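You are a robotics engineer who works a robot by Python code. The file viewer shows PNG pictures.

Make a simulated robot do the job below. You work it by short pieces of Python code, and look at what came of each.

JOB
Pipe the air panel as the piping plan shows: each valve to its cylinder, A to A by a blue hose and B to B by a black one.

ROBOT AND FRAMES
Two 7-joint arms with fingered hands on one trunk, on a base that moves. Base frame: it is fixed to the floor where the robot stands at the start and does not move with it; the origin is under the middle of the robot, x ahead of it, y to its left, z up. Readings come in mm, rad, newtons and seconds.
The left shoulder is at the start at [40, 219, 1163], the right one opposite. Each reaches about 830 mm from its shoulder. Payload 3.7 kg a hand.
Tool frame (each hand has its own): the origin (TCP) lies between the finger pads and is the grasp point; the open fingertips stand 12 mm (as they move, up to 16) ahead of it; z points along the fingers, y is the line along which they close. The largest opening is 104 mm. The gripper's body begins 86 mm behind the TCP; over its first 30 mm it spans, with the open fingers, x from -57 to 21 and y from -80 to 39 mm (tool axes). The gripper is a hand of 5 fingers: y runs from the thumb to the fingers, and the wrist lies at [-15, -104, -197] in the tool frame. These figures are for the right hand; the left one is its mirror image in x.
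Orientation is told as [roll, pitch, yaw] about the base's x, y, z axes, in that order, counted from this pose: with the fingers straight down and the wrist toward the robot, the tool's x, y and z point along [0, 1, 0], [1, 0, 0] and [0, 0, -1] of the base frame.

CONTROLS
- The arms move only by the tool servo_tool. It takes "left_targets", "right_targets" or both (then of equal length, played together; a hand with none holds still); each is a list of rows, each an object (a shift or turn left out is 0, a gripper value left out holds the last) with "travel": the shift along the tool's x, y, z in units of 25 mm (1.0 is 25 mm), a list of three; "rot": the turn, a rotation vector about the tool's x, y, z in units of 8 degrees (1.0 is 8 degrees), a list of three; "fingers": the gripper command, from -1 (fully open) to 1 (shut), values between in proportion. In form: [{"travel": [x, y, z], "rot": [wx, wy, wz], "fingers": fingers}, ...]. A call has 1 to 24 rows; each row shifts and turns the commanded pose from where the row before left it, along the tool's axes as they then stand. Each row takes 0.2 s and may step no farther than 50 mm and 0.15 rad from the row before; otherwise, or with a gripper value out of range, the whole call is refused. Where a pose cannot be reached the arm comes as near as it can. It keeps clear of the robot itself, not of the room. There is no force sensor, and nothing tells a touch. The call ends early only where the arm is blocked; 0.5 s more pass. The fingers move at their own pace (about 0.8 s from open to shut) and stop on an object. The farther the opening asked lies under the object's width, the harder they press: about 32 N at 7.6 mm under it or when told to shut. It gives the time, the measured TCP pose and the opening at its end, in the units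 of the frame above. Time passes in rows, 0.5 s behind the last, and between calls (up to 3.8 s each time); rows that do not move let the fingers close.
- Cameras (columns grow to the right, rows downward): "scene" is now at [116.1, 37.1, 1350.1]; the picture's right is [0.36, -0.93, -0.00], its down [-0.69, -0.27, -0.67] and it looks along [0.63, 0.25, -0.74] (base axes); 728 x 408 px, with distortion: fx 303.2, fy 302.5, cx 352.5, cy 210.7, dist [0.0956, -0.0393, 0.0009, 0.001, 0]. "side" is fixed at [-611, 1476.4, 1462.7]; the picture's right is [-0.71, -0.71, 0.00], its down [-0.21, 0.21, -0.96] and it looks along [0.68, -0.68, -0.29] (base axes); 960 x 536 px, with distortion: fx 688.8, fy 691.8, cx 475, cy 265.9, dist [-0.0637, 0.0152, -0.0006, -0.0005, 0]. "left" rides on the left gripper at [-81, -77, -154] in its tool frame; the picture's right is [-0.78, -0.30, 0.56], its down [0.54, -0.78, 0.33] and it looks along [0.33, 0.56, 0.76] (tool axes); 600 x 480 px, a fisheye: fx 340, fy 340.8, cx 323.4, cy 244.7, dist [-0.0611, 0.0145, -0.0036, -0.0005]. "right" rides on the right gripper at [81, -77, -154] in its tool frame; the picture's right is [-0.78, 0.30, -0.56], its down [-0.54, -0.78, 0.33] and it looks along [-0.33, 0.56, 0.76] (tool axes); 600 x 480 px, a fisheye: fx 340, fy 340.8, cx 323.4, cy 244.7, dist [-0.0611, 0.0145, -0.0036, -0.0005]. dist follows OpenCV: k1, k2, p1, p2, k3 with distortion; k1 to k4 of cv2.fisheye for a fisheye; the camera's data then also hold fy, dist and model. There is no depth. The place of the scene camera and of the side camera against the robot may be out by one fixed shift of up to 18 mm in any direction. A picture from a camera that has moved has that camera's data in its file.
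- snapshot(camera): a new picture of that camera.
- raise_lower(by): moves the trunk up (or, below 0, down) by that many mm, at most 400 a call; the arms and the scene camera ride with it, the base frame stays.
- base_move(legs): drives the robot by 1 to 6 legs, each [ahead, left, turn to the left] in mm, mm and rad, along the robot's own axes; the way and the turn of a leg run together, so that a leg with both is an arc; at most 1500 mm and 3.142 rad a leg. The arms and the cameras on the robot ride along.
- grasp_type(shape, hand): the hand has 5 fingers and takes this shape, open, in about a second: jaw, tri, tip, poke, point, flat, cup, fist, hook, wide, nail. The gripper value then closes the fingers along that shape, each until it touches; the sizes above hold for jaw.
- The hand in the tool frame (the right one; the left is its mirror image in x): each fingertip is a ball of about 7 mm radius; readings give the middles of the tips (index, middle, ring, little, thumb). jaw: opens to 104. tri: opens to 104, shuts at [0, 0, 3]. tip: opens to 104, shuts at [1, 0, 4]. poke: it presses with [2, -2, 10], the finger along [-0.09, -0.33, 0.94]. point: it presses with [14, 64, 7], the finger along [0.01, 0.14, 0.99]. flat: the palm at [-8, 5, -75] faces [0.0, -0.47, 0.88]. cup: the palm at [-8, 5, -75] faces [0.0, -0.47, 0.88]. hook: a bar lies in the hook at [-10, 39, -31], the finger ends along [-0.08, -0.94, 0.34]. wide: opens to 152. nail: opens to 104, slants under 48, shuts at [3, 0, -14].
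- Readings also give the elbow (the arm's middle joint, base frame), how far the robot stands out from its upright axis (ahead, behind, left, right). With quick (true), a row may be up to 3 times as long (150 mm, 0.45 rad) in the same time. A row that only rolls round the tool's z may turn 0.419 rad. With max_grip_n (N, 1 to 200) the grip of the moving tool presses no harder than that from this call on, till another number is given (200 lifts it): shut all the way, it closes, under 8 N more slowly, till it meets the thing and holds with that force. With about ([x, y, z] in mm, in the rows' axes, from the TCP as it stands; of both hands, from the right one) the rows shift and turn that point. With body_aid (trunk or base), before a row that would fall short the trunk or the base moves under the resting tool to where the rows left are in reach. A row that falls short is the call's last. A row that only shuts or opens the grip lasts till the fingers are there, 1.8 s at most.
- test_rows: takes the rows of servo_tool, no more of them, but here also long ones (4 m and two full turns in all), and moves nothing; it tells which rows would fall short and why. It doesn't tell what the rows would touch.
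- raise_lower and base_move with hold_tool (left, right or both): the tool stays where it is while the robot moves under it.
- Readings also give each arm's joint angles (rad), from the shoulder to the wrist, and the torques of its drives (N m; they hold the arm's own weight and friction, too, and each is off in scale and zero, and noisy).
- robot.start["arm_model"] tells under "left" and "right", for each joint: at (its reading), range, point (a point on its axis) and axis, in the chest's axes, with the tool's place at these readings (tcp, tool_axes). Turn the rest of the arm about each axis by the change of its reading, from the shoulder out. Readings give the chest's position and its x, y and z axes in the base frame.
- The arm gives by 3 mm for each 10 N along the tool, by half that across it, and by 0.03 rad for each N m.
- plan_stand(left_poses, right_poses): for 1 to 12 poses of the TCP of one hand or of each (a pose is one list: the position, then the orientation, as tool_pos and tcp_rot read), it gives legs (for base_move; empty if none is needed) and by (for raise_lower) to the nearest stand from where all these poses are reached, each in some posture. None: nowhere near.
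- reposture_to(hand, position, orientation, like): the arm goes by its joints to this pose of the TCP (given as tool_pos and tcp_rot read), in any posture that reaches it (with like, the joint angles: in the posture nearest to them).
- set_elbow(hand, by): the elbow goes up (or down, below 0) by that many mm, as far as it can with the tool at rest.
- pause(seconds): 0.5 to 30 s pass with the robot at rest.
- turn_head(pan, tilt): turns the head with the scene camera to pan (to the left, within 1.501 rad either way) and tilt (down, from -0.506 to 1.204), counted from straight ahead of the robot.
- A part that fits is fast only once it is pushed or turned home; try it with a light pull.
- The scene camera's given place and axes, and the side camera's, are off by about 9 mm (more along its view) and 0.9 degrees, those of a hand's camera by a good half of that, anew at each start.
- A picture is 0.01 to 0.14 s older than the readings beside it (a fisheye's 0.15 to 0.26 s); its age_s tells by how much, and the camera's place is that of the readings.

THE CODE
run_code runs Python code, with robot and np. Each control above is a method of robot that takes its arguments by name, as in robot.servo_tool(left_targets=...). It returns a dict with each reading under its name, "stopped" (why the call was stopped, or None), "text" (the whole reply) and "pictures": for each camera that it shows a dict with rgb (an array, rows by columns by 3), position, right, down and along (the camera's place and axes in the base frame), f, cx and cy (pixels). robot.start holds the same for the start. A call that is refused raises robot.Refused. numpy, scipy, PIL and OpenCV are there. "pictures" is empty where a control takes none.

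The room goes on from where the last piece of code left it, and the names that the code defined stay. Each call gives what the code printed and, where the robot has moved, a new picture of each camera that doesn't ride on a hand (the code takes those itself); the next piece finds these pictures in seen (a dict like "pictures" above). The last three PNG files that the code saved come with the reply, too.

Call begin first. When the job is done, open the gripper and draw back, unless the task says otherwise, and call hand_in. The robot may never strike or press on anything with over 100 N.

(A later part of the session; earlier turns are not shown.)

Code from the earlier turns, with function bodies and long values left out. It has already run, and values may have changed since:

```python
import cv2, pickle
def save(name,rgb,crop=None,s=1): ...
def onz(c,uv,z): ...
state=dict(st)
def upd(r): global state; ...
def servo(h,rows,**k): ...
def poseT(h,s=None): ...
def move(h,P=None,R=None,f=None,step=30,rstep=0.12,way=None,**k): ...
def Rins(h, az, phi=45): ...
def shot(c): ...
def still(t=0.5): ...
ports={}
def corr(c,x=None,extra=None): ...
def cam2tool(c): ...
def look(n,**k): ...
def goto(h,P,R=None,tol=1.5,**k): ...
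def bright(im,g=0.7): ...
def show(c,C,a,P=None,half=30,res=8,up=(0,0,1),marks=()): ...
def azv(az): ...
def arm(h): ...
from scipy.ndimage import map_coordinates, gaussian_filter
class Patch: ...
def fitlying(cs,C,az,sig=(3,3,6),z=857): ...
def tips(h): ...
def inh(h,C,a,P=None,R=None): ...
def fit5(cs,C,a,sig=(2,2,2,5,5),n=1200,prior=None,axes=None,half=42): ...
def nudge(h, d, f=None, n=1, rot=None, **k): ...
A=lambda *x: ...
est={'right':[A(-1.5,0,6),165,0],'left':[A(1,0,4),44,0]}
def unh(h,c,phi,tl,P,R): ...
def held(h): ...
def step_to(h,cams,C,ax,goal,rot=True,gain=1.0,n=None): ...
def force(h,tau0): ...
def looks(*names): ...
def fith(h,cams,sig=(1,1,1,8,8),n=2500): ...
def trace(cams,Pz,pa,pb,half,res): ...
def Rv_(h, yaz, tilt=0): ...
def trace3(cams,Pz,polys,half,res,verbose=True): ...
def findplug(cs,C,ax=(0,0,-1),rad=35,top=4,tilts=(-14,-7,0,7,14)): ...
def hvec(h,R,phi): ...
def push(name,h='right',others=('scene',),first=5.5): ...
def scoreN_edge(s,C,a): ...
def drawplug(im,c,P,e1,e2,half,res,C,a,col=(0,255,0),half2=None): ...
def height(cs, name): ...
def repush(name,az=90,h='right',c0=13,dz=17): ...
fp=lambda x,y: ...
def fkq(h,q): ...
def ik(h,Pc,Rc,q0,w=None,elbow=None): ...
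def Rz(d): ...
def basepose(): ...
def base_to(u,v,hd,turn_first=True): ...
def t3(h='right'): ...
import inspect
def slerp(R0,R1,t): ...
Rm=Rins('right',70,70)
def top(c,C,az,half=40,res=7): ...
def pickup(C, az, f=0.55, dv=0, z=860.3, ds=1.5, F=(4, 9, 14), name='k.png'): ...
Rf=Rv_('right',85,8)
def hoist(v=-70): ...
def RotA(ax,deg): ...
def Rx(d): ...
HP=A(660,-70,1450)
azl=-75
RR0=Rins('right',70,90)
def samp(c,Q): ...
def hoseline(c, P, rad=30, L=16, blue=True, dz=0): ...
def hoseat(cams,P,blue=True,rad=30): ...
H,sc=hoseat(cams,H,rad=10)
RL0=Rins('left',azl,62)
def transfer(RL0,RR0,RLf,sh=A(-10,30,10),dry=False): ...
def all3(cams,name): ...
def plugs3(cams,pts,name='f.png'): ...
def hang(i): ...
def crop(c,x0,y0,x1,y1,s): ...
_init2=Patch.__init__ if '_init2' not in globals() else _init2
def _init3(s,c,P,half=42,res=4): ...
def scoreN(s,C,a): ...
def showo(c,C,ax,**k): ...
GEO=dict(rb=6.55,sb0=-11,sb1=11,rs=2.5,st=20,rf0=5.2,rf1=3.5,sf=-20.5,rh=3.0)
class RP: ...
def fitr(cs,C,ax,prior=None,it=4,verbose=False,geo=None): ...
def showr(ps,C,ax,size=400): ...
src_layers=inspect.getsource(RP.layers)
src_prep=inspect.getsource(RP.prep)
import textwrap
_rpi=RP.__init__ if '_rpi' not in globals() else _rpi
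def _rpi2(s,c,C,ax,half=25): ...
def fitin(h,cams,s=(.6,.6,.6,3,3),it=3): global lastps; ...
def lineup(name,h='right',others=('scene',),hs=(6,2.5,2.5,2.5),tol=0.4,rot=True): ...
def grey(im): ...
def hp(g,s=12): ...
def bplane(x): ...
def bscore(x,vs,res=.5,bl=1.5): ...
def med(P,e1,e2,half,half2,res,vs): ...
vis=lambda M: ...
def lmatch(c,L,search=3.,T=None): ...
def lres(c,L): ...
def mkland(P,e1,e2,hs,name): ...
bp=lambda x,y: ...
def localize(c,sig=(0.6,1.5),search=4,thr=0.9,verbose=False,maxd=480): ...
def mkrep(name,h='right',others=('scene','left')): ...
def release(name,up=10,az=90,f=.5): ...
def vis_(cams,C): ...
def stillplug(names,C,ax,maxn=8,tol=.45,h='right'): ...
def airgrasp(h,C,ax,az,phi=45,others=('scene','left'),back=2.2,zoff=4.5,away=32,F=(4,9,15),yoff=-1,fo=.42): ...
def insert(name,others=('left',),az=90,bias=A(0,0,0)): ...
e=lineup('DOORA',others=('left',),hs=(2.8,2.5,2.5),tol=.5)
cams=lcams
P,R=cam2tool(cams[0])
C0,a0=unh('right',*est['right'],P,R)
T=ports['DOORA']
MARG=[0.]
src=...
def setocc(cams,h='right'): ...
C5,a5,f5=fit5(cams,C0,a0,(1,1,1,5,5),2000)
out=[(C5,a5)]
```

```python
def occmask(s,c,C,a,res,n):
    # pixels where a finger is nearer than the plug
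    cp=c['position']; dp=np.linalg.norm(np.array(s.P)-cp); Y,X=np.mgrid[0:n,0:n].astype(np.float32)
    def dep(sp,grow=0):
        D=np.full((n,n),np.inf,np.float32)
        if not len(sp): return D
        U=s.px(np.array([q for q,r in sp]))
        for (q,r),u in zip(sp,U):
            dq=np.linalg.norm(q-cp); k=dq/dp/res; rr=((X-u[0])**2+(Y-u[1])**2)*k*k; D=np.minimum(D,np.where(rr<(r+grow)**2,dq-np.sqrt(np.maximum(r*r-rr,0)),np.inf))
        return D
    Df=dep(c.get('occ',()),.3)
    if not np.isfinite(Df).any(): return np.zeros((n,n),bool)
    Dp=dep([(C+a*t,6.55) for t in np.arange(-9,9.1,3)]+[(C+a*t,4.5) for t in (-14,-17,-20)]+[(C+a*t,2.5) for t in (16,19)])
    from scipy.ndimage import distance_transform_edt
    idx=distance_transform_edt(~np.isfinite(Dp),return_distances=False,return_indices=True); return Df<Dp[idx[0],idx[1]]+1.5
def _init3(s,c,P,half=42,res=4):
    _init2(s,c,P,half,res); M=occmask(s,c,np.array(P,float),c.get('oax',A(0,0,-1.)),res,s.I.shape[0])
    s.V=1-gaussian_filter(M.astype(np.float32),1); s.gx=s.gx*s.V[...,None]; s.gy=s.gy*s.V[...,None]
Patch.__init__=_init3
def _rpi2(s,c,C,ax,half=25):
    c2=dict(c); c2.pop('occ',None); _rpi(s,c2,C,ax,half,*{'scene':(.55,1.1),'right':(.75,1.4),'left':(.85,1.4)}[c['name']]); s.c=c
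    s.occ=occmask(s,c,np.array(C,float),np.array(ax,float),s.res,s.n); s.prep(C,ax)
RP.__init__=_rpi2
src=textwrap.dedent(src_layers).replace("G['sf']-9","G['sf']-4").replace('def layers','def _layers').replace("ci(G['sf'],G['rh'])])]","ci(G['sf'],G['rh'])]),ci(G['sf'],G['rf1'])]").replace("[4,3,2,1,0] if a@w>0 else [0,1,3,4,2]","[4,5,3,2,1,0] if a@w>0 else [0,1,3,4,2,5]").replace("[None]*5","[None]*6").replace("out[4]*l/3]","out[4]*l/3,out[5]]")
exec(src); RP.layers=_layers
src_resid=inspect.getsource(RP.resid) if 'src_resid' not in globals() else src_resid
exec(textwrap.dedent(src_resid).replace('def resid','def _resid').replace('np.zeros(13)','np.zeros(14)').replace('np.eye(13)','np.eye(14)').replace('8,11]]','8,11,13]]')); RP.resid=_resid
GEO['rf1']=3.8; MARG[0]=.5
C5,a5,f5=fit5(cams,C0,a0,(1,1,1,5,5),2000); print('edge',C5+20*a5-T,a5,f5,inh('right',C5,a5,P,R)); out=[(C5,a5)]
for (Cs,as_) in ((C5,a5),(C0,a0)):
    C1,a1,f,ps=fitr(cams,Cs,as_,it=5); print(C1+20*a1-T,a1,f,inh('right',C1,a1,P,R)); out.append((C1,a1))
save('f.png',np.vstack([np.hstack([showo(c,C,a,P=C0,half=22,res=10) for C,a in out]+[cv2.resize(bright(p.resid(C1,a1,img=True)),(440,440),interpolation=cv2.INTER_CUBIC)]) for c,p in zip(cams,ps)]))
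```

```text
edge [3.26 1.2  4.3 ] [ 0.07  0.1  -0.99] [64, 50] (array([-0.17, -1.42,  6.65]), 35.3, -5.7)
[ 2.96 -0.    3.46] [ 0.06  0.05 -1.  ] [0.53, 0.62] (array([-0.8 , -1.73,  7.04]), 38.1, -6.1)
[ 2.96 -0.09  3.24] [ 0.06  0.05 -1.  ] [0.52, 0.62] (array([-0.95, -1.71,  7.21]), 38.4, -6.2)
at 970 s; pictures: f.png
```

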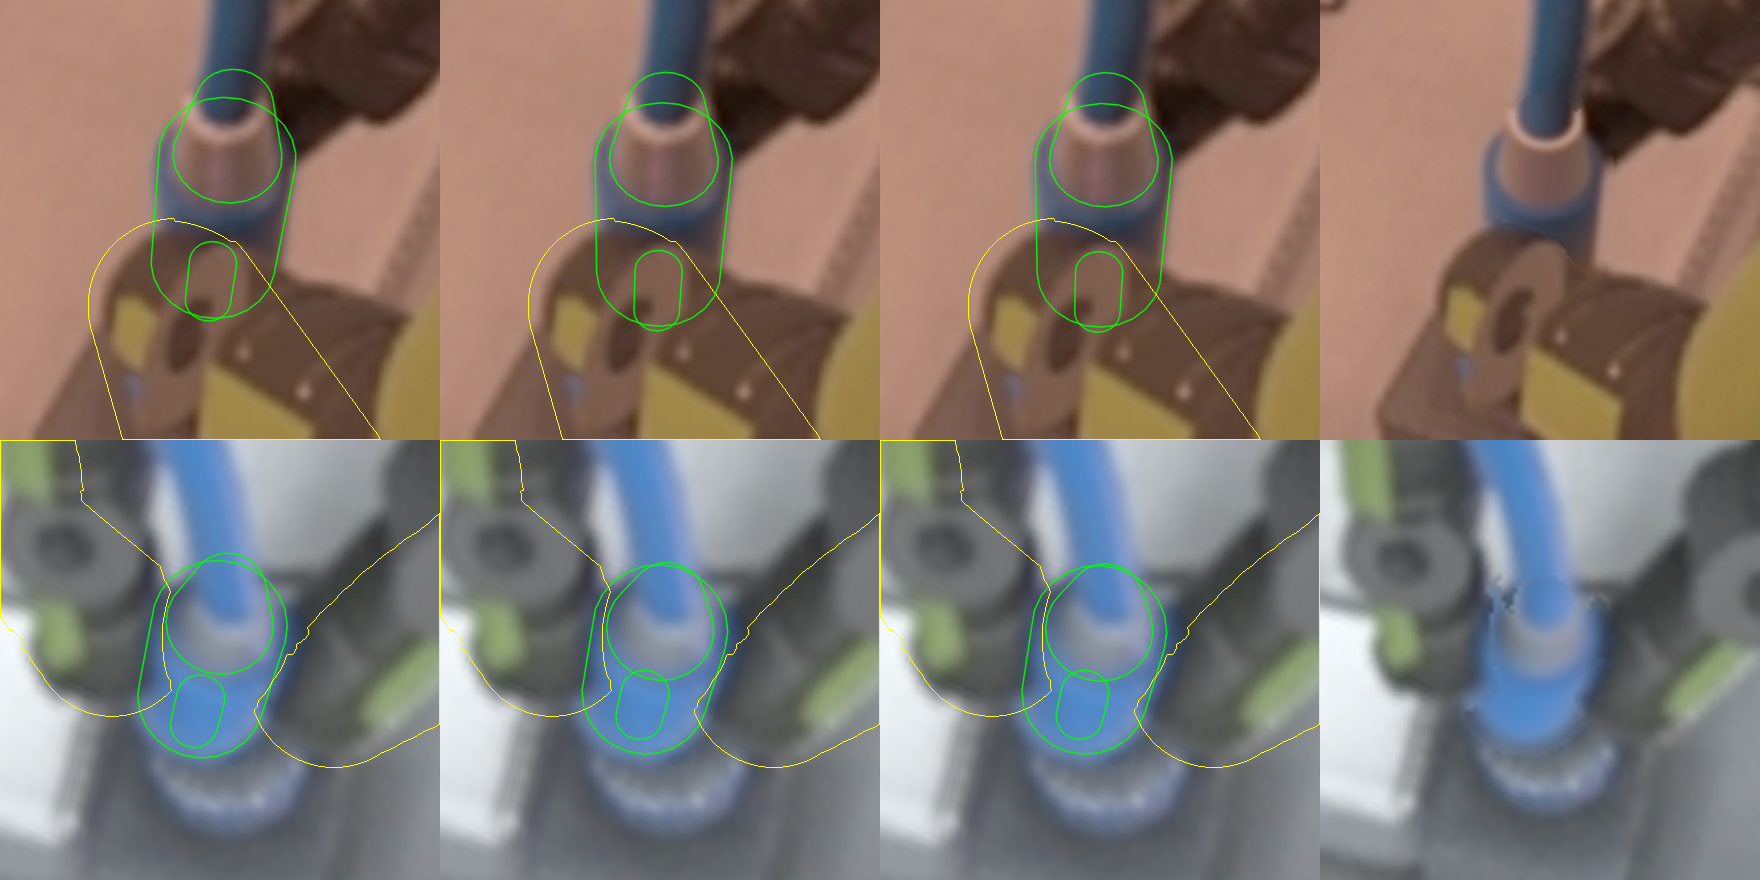

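```python
est['right']=list(inh('right',C1,a1,P,R))
def lineup(name,h='right',others=('left',),hs=(6,2.5,2.5,2.5,2.5),tol=0.5,rot=True,bias=A(0,0,0)):
    T=ports[name]+bias; cams=[look(n) for n in (h,)+others]; C,ax,f=fitin(h,cams); print('start',est[h],f,C+20*ax-T)
    for i,hh in enumerate(hs):
        e=C+20*ax-T; small=np.linalg.norm(e-A(0,0,hh))<4
        step_to(h,cams,C,ax,T+A(0,0,hh),rot=rot and (np.hypot(*ax[:2])>(.03 if i<1 else .07)),gain=.62 if small else .95)
        cams=looks(h,*others); C,ax,f=fitin(h,cams); e=C+20*ax-T; print(state['time'],ax,est[h],f,'tip-port',e)
        if hh<3 and np.hypot(*e[:2])<tol: break
    globals()['lcams']=cams
    save('l.png',np.vstack([np.hstack([show(c,C,ax,P=T+A(0,0,18),half=30,res=8,marks=[T]) for c in cams]),np.hstack([show(c,None,None,P=T+A(0,0,18),half=30,res=8) for c in cams])]))
    return e
def insert(name,others=('left',),e=None):
    T=ports[name]
    if e is None: cams=[look(n) for n in ('right',)+others]; C,ax,f=fitin('right',cams); e=C+20*ax-T; print('start',e,ax)
    if np.hypot(*e[:2])>1.2: return False
    rep=mkrep(name,others=others); tau0=np.array(state['right_joint torques'])
    nudge('right',A(-.7*e[0],-.7*e[1],-max(e[2]+1.8,2)),n=2); e=rep('a')
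    nudge('right',A(0,0,-5),n=2); e=rep('b')
    if e[2]>-2.3 or np.hypot(*e[:2])>1.5: print('not entered'); nudge('right',A(0,0,8),n=2); return False
    for i in range(5):
        P,R=cam2tool(lcams[0]); C,ax=unh('right',*est['right'],P,R); d=np.clip(-(C-T)[:2]*.8,-1.5,1.5); z0=e[2]
        nudge('right',A(*d,-6 if i<2 else -4),n=2); e=rep('p%d'%i); F=force('right',tau0)
        if e[2]<-8.7 and (abs(e[2]-z0)<.8 or F[2]<-14): return True
        if F[2]<-20 or held('right')<17: break
    return False
e=lineup('DOORA',hs=(2.8,2.5,2.5,2.5),bias=A(0,-.3,0))
if np.hypot(*e[:2])<.8: ok=insert('DOORA',e=e); print(ok)
```

```text
start [array([-0.96, -1.8 ,  7.18]), 38.3, -6.6] [0.54, 0.59] [2.76 0.2  3.23]
971.7 [-0.03  0.03 -1.  ] [array([ 0.1 , -1.92,  7.53]), 36.8, -8.7] [0.5, 0.52] tip-port [-0.43  1.25  2.14]
972.6 [-0.03  0.03 -1.  ] [array([ 0.14, -1.94,  7.41]), 37.0, -8.4] [0.46, 0.45] tip-port [-0.32  1.06  2.14]
973.8 [-0.03  0.02 -1.  ] [array([ 0.02, -1.98,  7.52]), 37.3, -8.7] [0.48, 0.59] tip-port [-0.02 -0.11  2.15]
a by hand [-0.07 -0.05 -0.73] seen [-0.25  0.06 -0.99] ax [-0.04  0.07 -1.  ] [array([-0.76, -2.  ,  7.28]), 34.8, -9.3] F [-1.17 -2.86 -0.9 ] [  1.5   9.    4.5   1.9 -13.    3.7]
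b by hand [ 0.03  0.03 -3.8 ] seen [-0.13 -0.06 -3.32] ax [-0.05  0.07 -1.  ] [array([-0.56, -2.1 ,  6.82]), 34.7, -9.3] F [ 0.9   0.12 -5.33] [  1.5   9.    4.5   1.9 -13.    3.7]
p0 by hand [-0.89  0.67 -5.87] seen [-0.38 -0.25 -5.06] ax [-0.03  0.03 -1.  ] [array([-0.17, -1.79,  6.06]), 36.9, -8.5] F [ -1.5   -0.34 -12.9 ] [  1.5   9.    4.5   1.9 -13.    3.7]
p1 by hand [-0.15  0.7  -9.72] seen [-0.52 -0.29 -9.  ] ax [-0.02 -0.   -1.  ] [array([ 0.18, -2.21,  5.32]), 39.2, -8.1] F [  0.15   0.47 -15.43] [  1.    7.5   4.9   1.9 -13.    3.7]
True
at 979 s; pictures: scene, side, l.png, p.png
```

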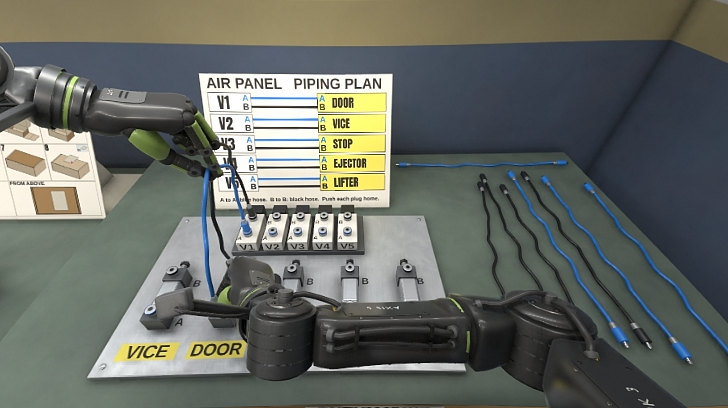

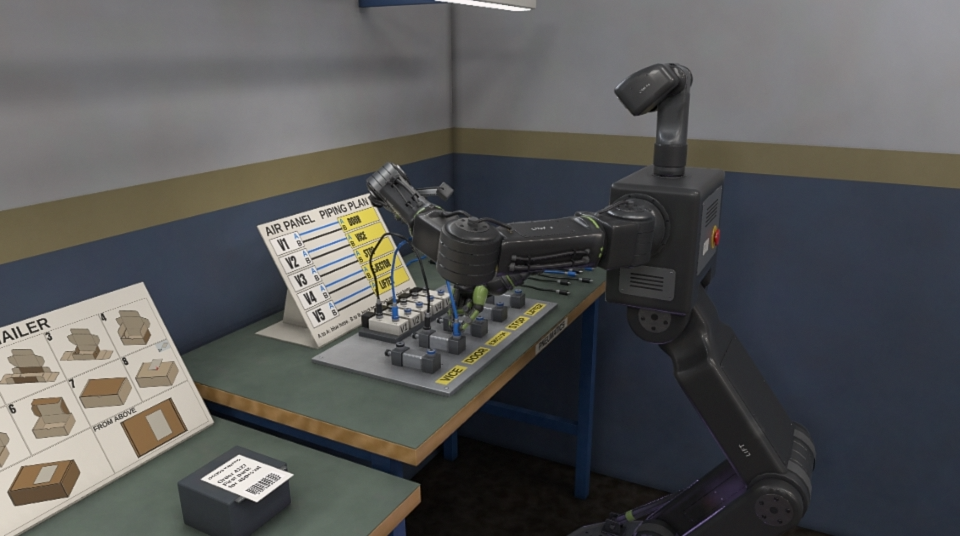

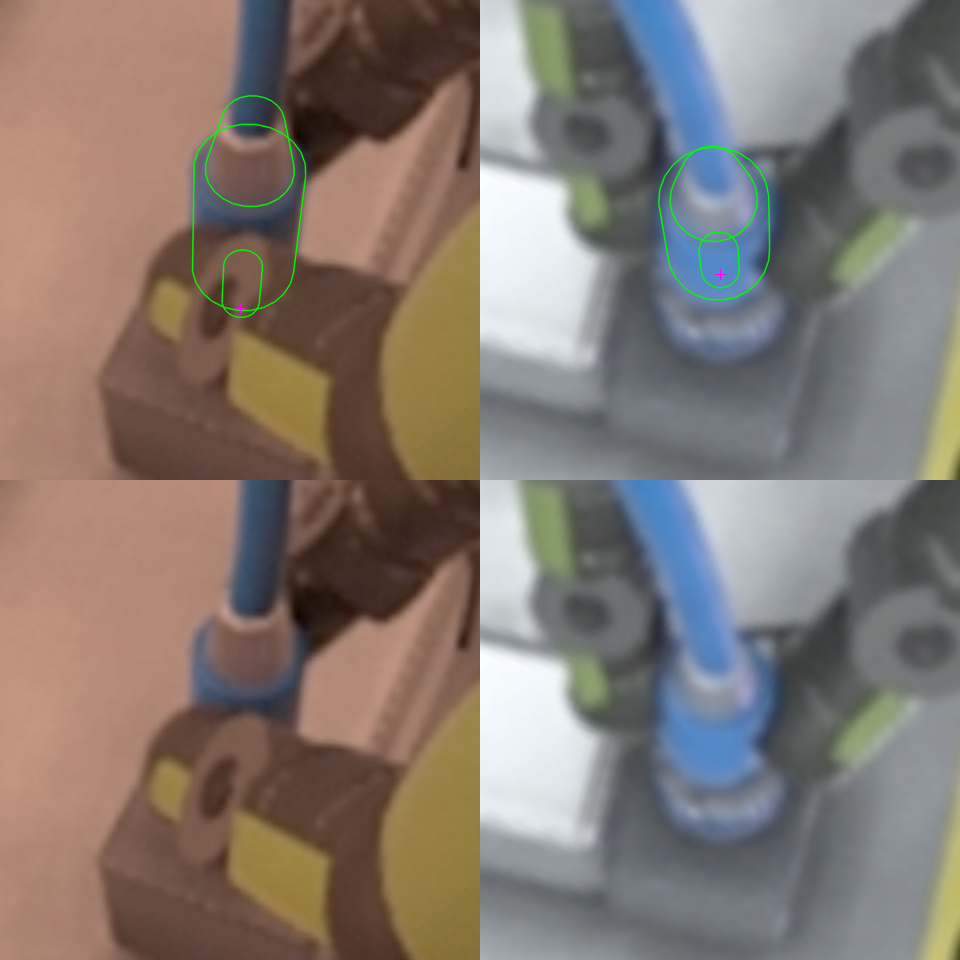

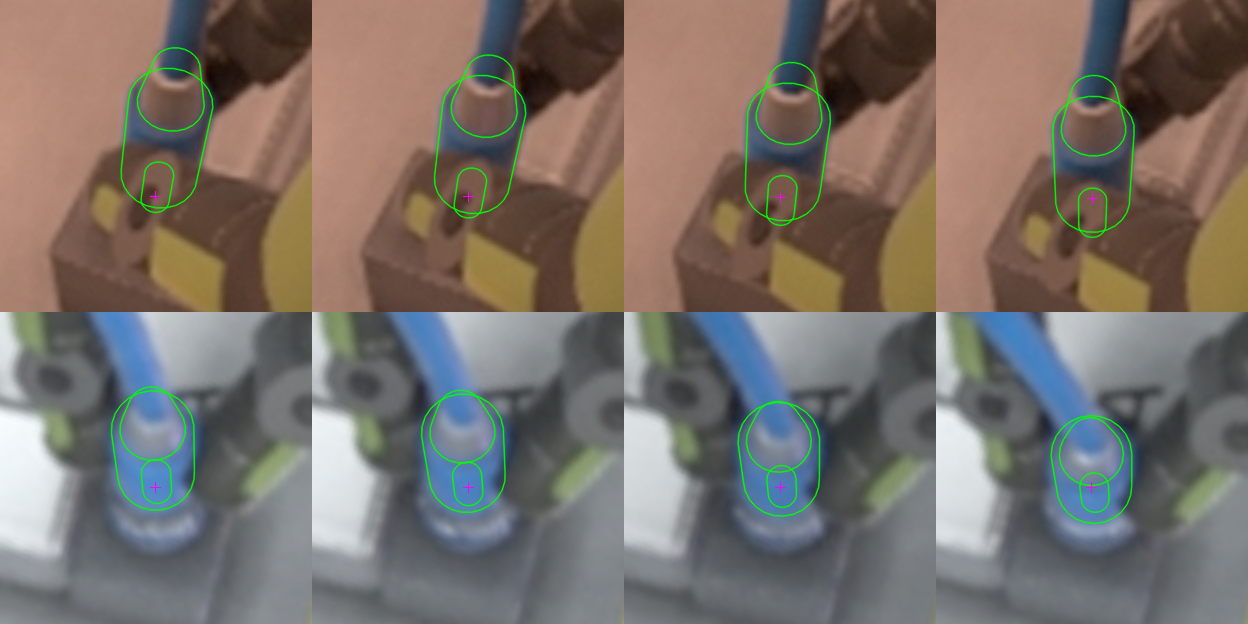

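```python
nudge('left',A(0,0,-14),n=2); rep=mkrep('DOORA',others=('left',)); nudge('right',A(0,0,-3),n=2); rep('last')
cams=release('DOORA',up=11); calA=cams; all3(cams,'d2.png')
```

```text
last by hand [ -0.99  -1.26 -10.83] seen [-0.99 -0.25 -9.86] ax [-0.04 -0.01 -1.  ] [array([ 1.7 , -1.72,  5.39]), 39.8, -9.1] F [ 0.59  2.6  -1.6 ] [  2.7   8.7   5.    3.3 -12.9   3.7]
DOORA seated [-0.09 -0.12 10.94] [-0.   -0.01 -1.  ] [0.64, 0.99, 0.42] [(np.float64(12.3), 85), (np.float64(7.2), 71), (np.float64(12.4), 50)]
at 987 s; pictures: scene, side, p.png, s.png, d2.png
```

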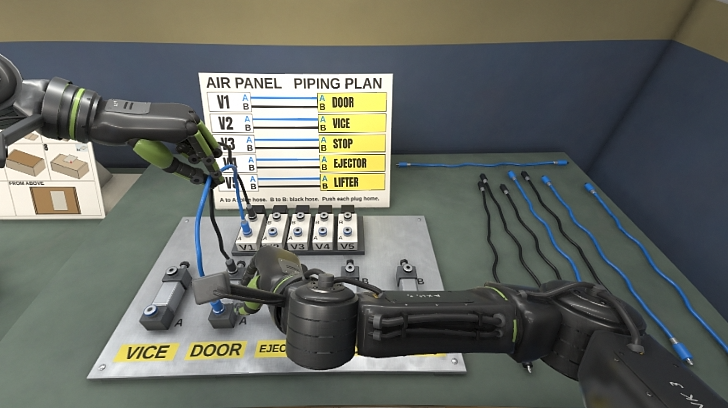

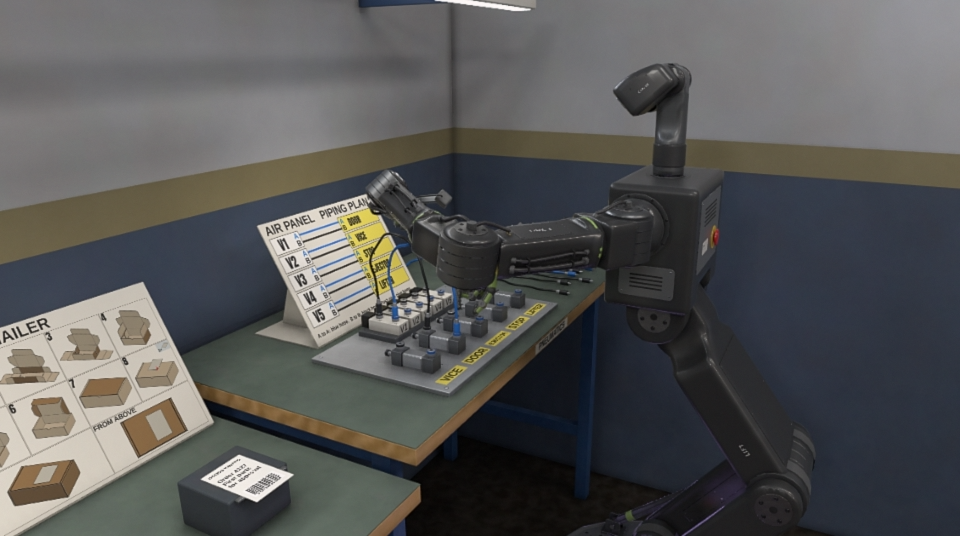

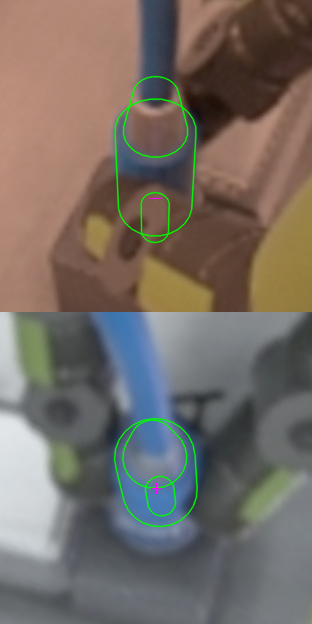

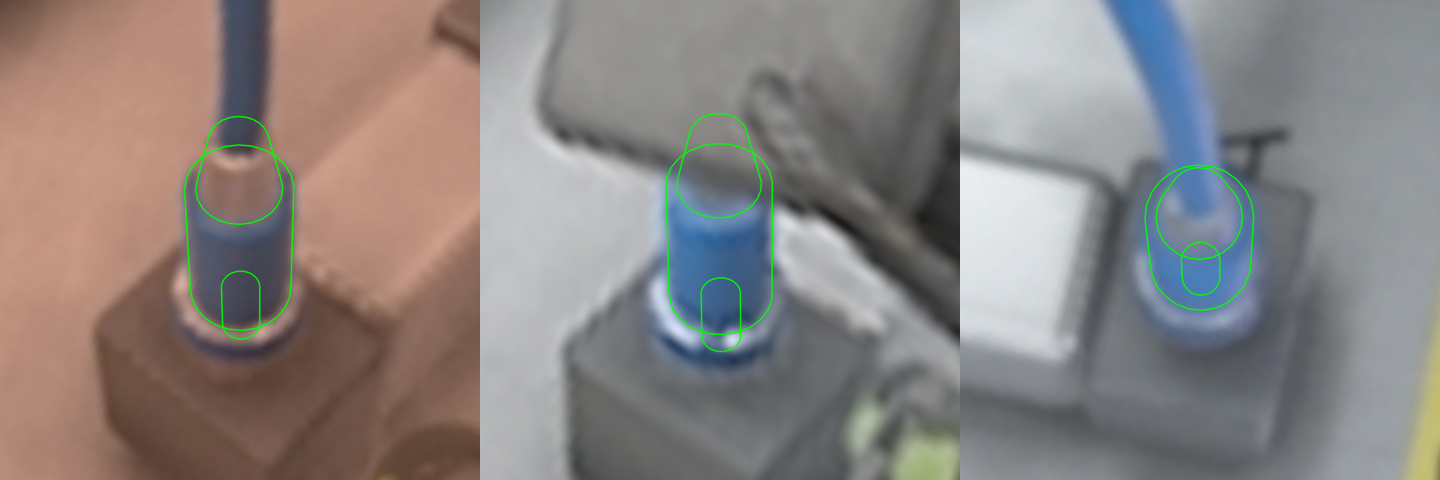

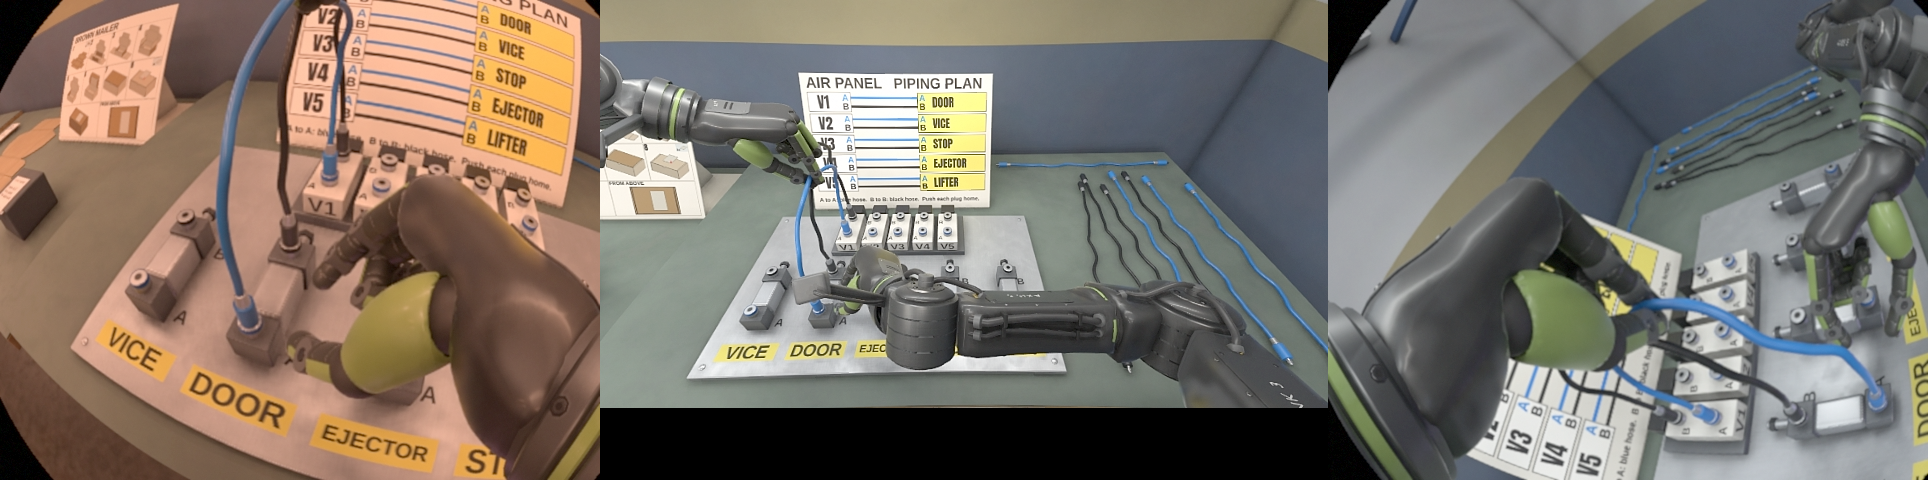

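```python
move('right',A(520,200,1030),Rins('right',90,45))
servo('left',[{'fingers':.75},{},{'fingers':.6},{}]); nudge('left',A(0,-4,30),n=4); still(.5); c1=look('right'); nudge('left',A(0,10,110),n=6)
cams=looks('right','scene','left'); all3([c1]+cams[:2],'d3.png'); arm('left')
```

```text
miss right [-2.69  2.8   2.2 ] 0.4
left q [ 1.9   0.97 -1.37  1.46  2.33 -1.21 -0.63] elbow [ 354.82  667.01 1231.7 ] tcp [ 627.52  380.35 1226.1 ] w 21.6
at 994 s; pictures: scene, side, d3.png
```

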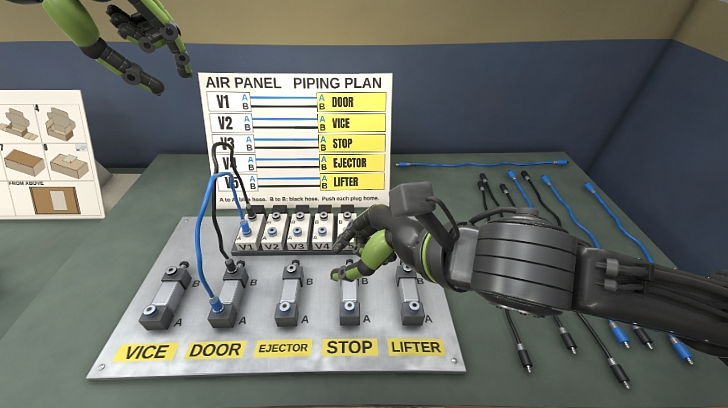

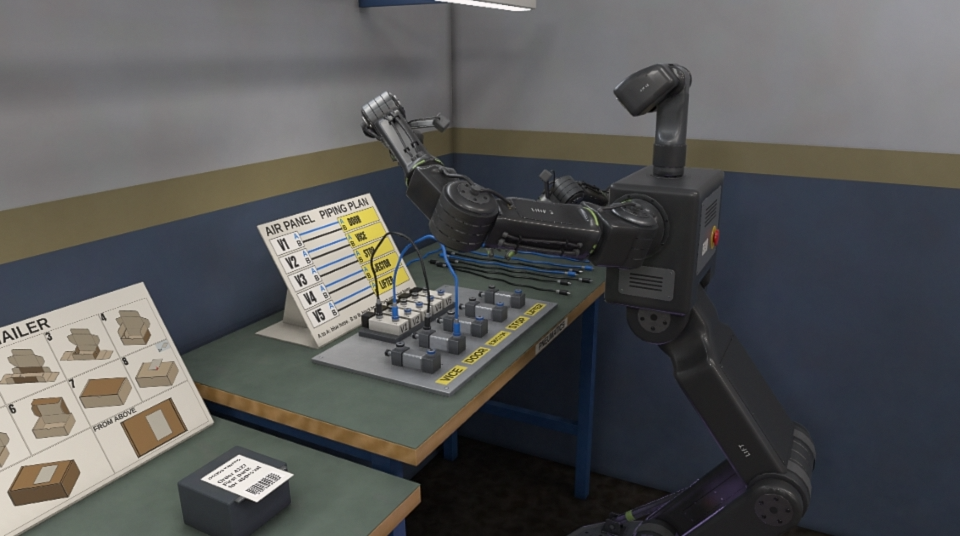

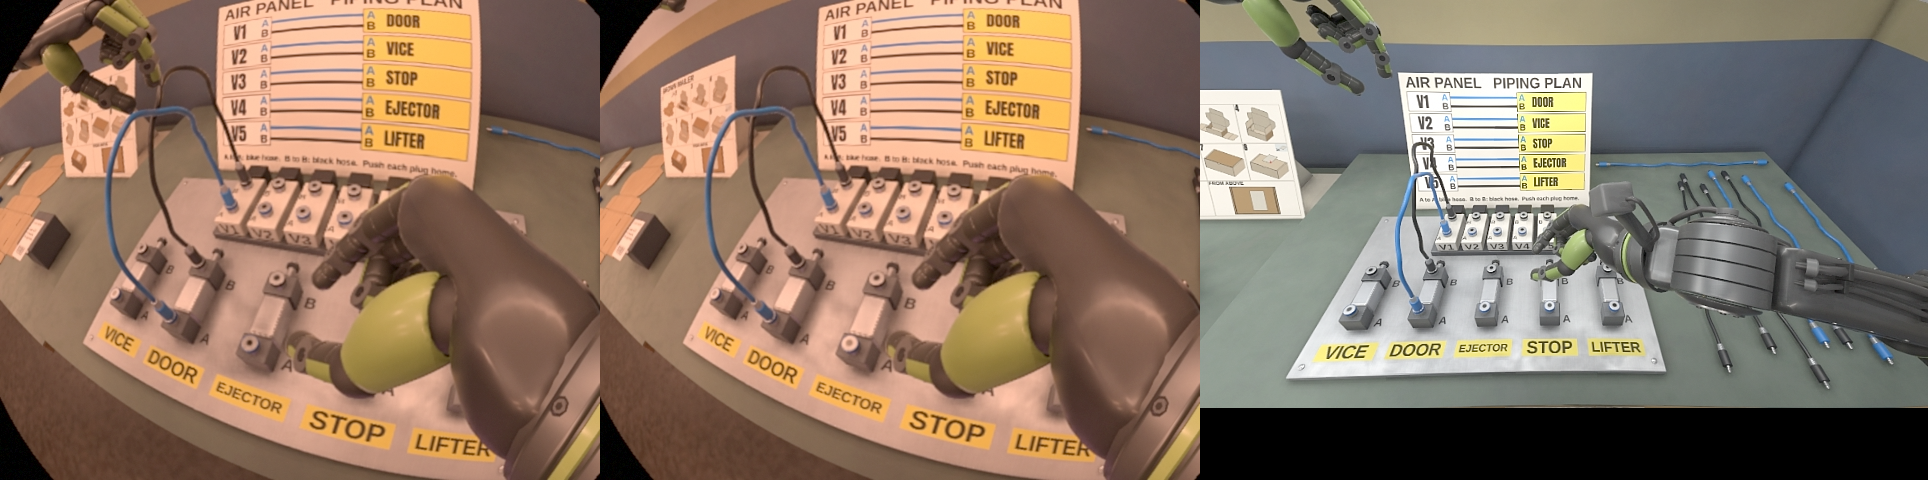

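```python
def tolying(px,name='k0.png'):
    s=look('scene'); C=onz(s,px,856.2); print('guess',C)
    move('right',way=[(A(500,C[1]+30,1000),slerp(poseT('right')[1],Rv_('right',90,0),.6))],f=.5); upd(robot.grasp_type(shape='tri',hand='right')); servo('right',[{'fingers':.55},{},{}],max_grip_n=4)
    goto('right',A(C[0],C[1],905),Rv_('right',90,0),tol=3); cams=looks('right','scene'); arm('right')
    res=[fitlying(cams[:1],C+d,a,sig=(3,3,8),z=856.2) for d in (A(0,0,0),A(4,0,0),A(-4,0,0)) for a in (170,190)]; C,az,f=max(res,key=lambda r:r[2]); print(C,az,f)
    save(name,np.hstack([top(c,C,az) for c in cams])); return C,az
move('right',A(500,60,1040),Rins('right',90,45)); s=looks('scene')[0]; save('d4.png',bright(s['rgb']),crop=(420,150,728,408),s=4)
```

```text
miss right [-2.1  -0.75 -2.9 ] 0.3
at 996 s; pictures: scene, side, d4.png
```

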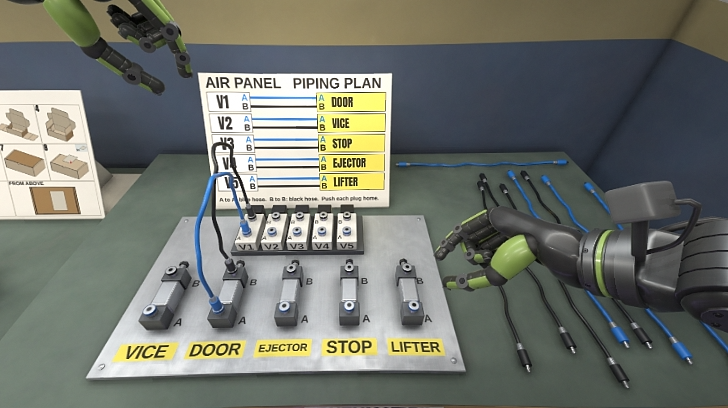

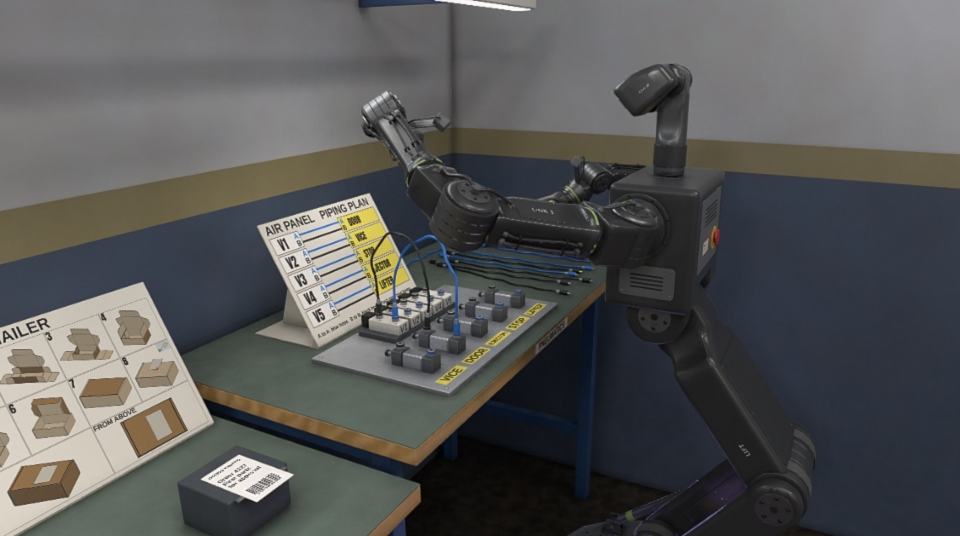

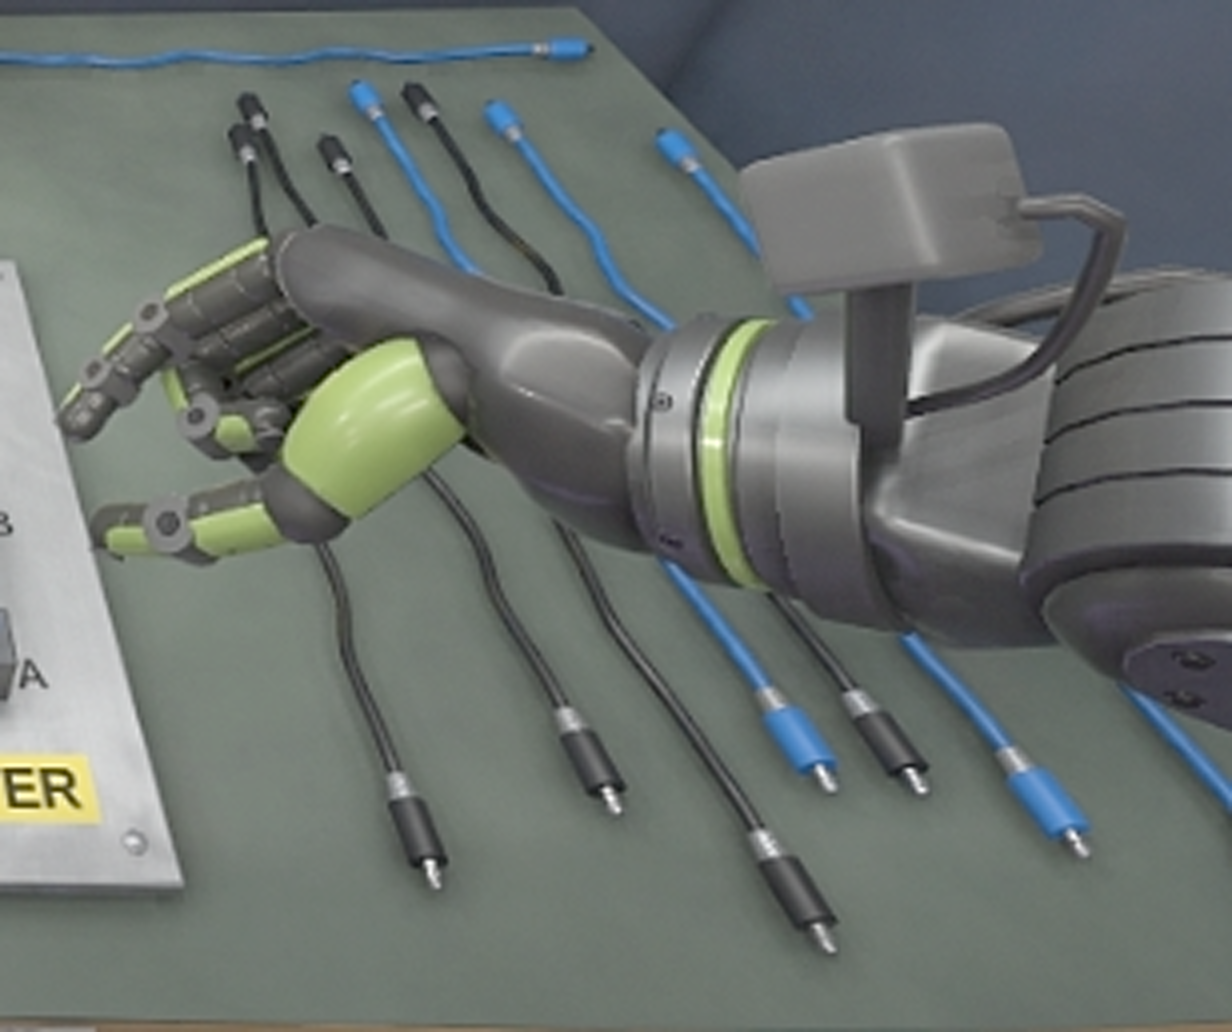

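```python
lying={}
for k,(x,y) in dict(k1=(417,832),k2=(592,764),k3=(797,897),b1=(800,740),k4=(890,746),b2=(1047,804)).items():
    C=onz(s,(420+x/4-.4,150+y/4-.4),857); C,az,f=fitlying([s],C,180,sig=(2,2,6),z=856.2); lying[k]=(C,az); print(k,C,az,f)
def tolying(C,az,name='k0.png'):
    R=Rv_('right',az-90,0)
    move('right',way=[(A(500,C[1]+40,1010),slerp(poseT('right')[1],R,.6))]); upd(robot.grasp_type(shape='tri',hand='right')); servo('right',[{'fingers':.55},{},{}],max_grip_n=4)
    goto('right',A(C[0],C[1],905),R,tol=3); cams=looks('right','scene'); arm('right')
    C,az,f=fitlying(cams[:1],C,az,sig=(2,2,4),z=856.2); print(C,az,f)
    save(name,np.hstack([top(c,C,az) for c in cams])); return C,az
C,az=tolying(*lying['k1']); pickup(C,az,f=.55)
```

```text
k1 [468.31 -86.72 856.2 ] 177.60286022288432 115.35192406140797
k2 [ 496.85 -166.23  856.2 ] 179.3594701692555 114.05767006057377
k3 [ 449.1  -214.09  856.2 ] 182.21574408189457 114.24412140894792
b1 [ 506.36 -252.28  856.2 ] 180.26673957518207 93.94985833464021
k4 [ 505.81 -286.35  856.2 ] 179.75648916044167 110.93236716468112
b2 [ 482.24 -331.19  856.2 ] 182.36756335462346 85.7846886738204
right q [ 0.89  1.41 -1.04  2.01  1.98 -1.15 -1.11] elbow [ 220.97 -331.38 1130.8 ] tcp [467.64 -85.15 905.9 ] w 22.1
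[468.26 -87.33 856.2 ] 176.3455139730783 72.9897528865259
plug [468.7  -87.41 856.2 ] 176.584200696566 83.61522409631854 cam-tool [ 0.07 -1.1  -0.38]
down [470.99 -86.17 862.2 ] [  8.2  19.    3.2  -9.2  17.6   4.    0.3 -20.4   2.7] [-0.27 -0.14 -2.21]
4 [  9.   10.2   4.1  -8.9  10.2   4.4  -0.3 -15.4   3. ] 7.2
9 [  9.1   8.5   3.8  -8.5   8.8   4.    0.6 -13.5   3.3] 5.6
14 [  8.6   8.2   3.9  -9.1   8.2   3.9   0.6 -13.5   3.3] 5.7
up [  8.6   8.2   3.9  -9.1   8.2   3.9   0.6 -13.5   3.3] 5.6
at 1013 s; pictures: scene, side, k0.png, k.png
```

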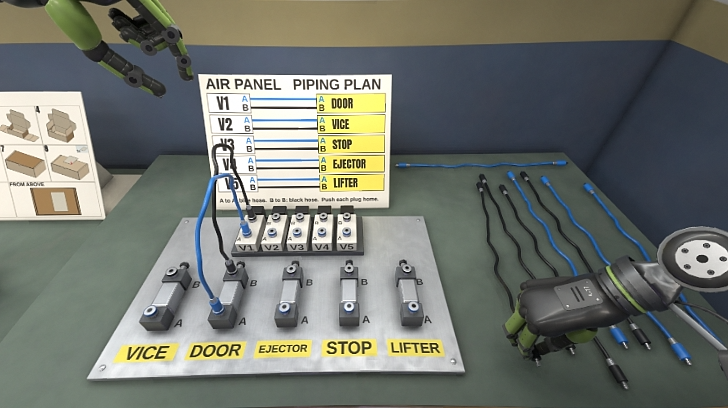

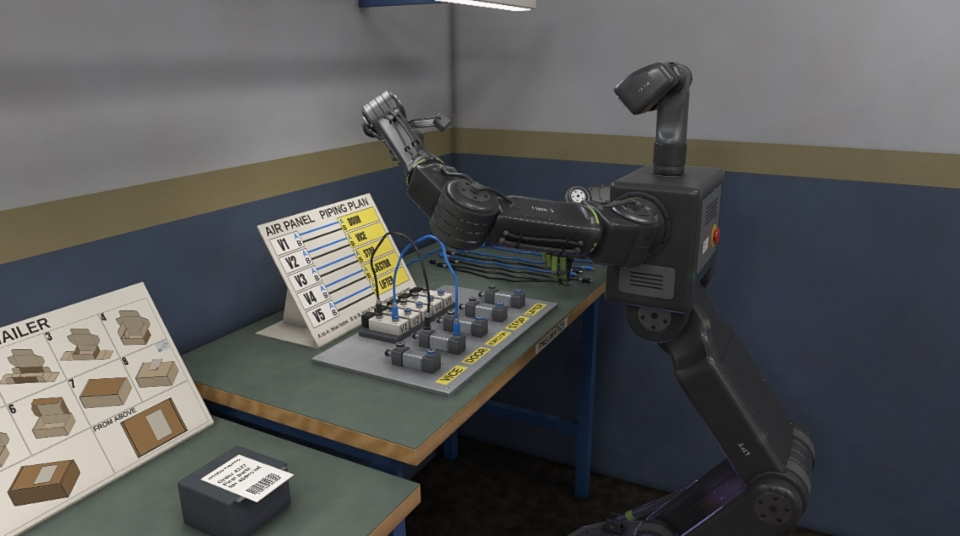

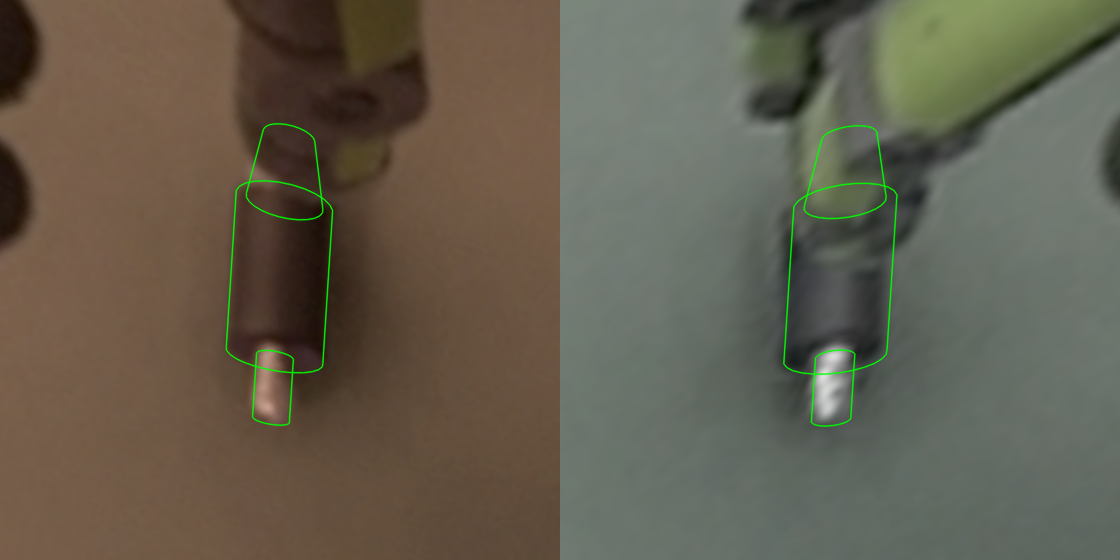

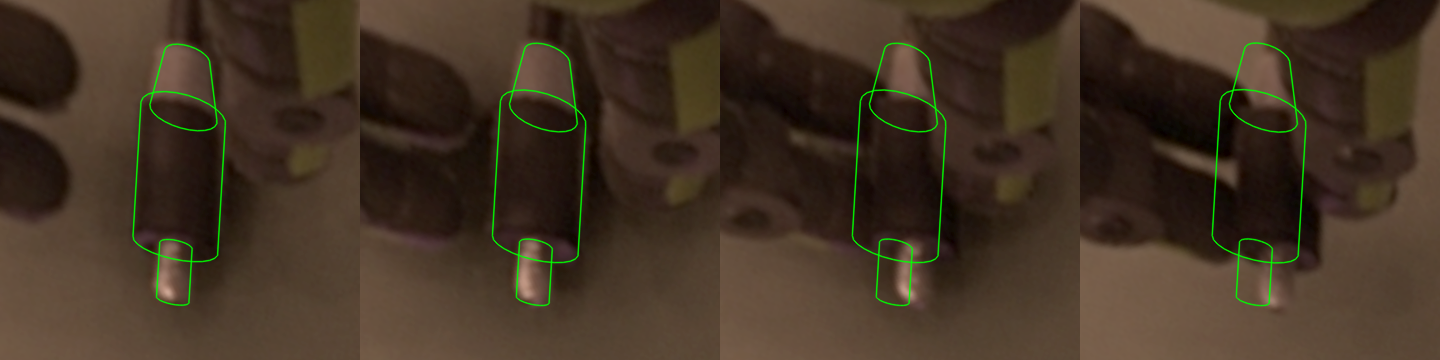

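```python
def hoist(v=-70):
    way=[(A(520,v,950),slerp(Rm,Rf,.8)),(A(590,v*.6-28,1070),slerp(Rm,Rf,.3)),(A(660,-70,1200),Rins('right',65,85)),(A(670,-70,1330),RR0),(HP,RR0)]
    for w in way:
        move('right',*w,step=22,rstep=.09)
        if held('right')<17: print('lost?',t3()); return False
    print(t3()); return True
def preleft(blue,name='h.png'):
    global H
    upd(robot.turn_head(pan=-.5,tilt=.35))
    move('left',way=[(A(640,250,1260),slerp(poseT('left')[1],RL0,.5))],f=.3); goto('left',A(670,-65,1230)-60*azv(azl),RL0); arm('left'); still(1.5)
    Hs=[]
    for i in range(3):
        cams=[corr(shot(n)) for n in ('left','scene')]; H,sc=hoseat(cams,A(675,-66,1230),blue); H,sc=hoseat(cams,H,blue,rad=8); print(H,sc); Hs.append(H); still(.62)
    H=np.mean(Hs,0)
    save(name,np.vstack([np.hstack([show(c,H,None,half=40,res=5,marks=[H]) for c in cams]+[np.zeros((400,528,3),np.uint8)]),np.hstack([bright(cams[0]['rgb']),np.pad(bright(cams[1]['rgb']),((0,72),(0,0),(0,0)))])]))
if hoist(-80): preleft(False)
```

```text
miss right [-2.08  1.5  -1.6 ] 0.2
miss right [-0.52 -4.08  1.7 ] 0.3
miss right [-1.92  3.54 -1.3 ] 0.4
[  7.6   7.9   4.1  -9.1   8.2   3.9  -0.9 -13.9   3.3]
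left q [ 2.14  0.1  -1.76  1.57  1.   -0.8   2.6 ] elbow [ 438.35  428.88 1332.2 ] tcp [ 655.58   -9.8  1229.8 ] w 36.7
[ 665.48  -75.06 1230.  ] [array([11. ,  0.2,  0.3]), array([28.1,  0.2, -0. ])]
[ 665.48  -75.06 1230.  ] [array([9.6, 0.2, 0.2]), array([27.9,  0. ,  0. ])]
[ 665.48  -75.06 1230.  ] [array([9.9, 0.2, 0.2]), array([28.2,  0. ,  0. ])]
at 1035 s; pictures: scene, side, h.png
```

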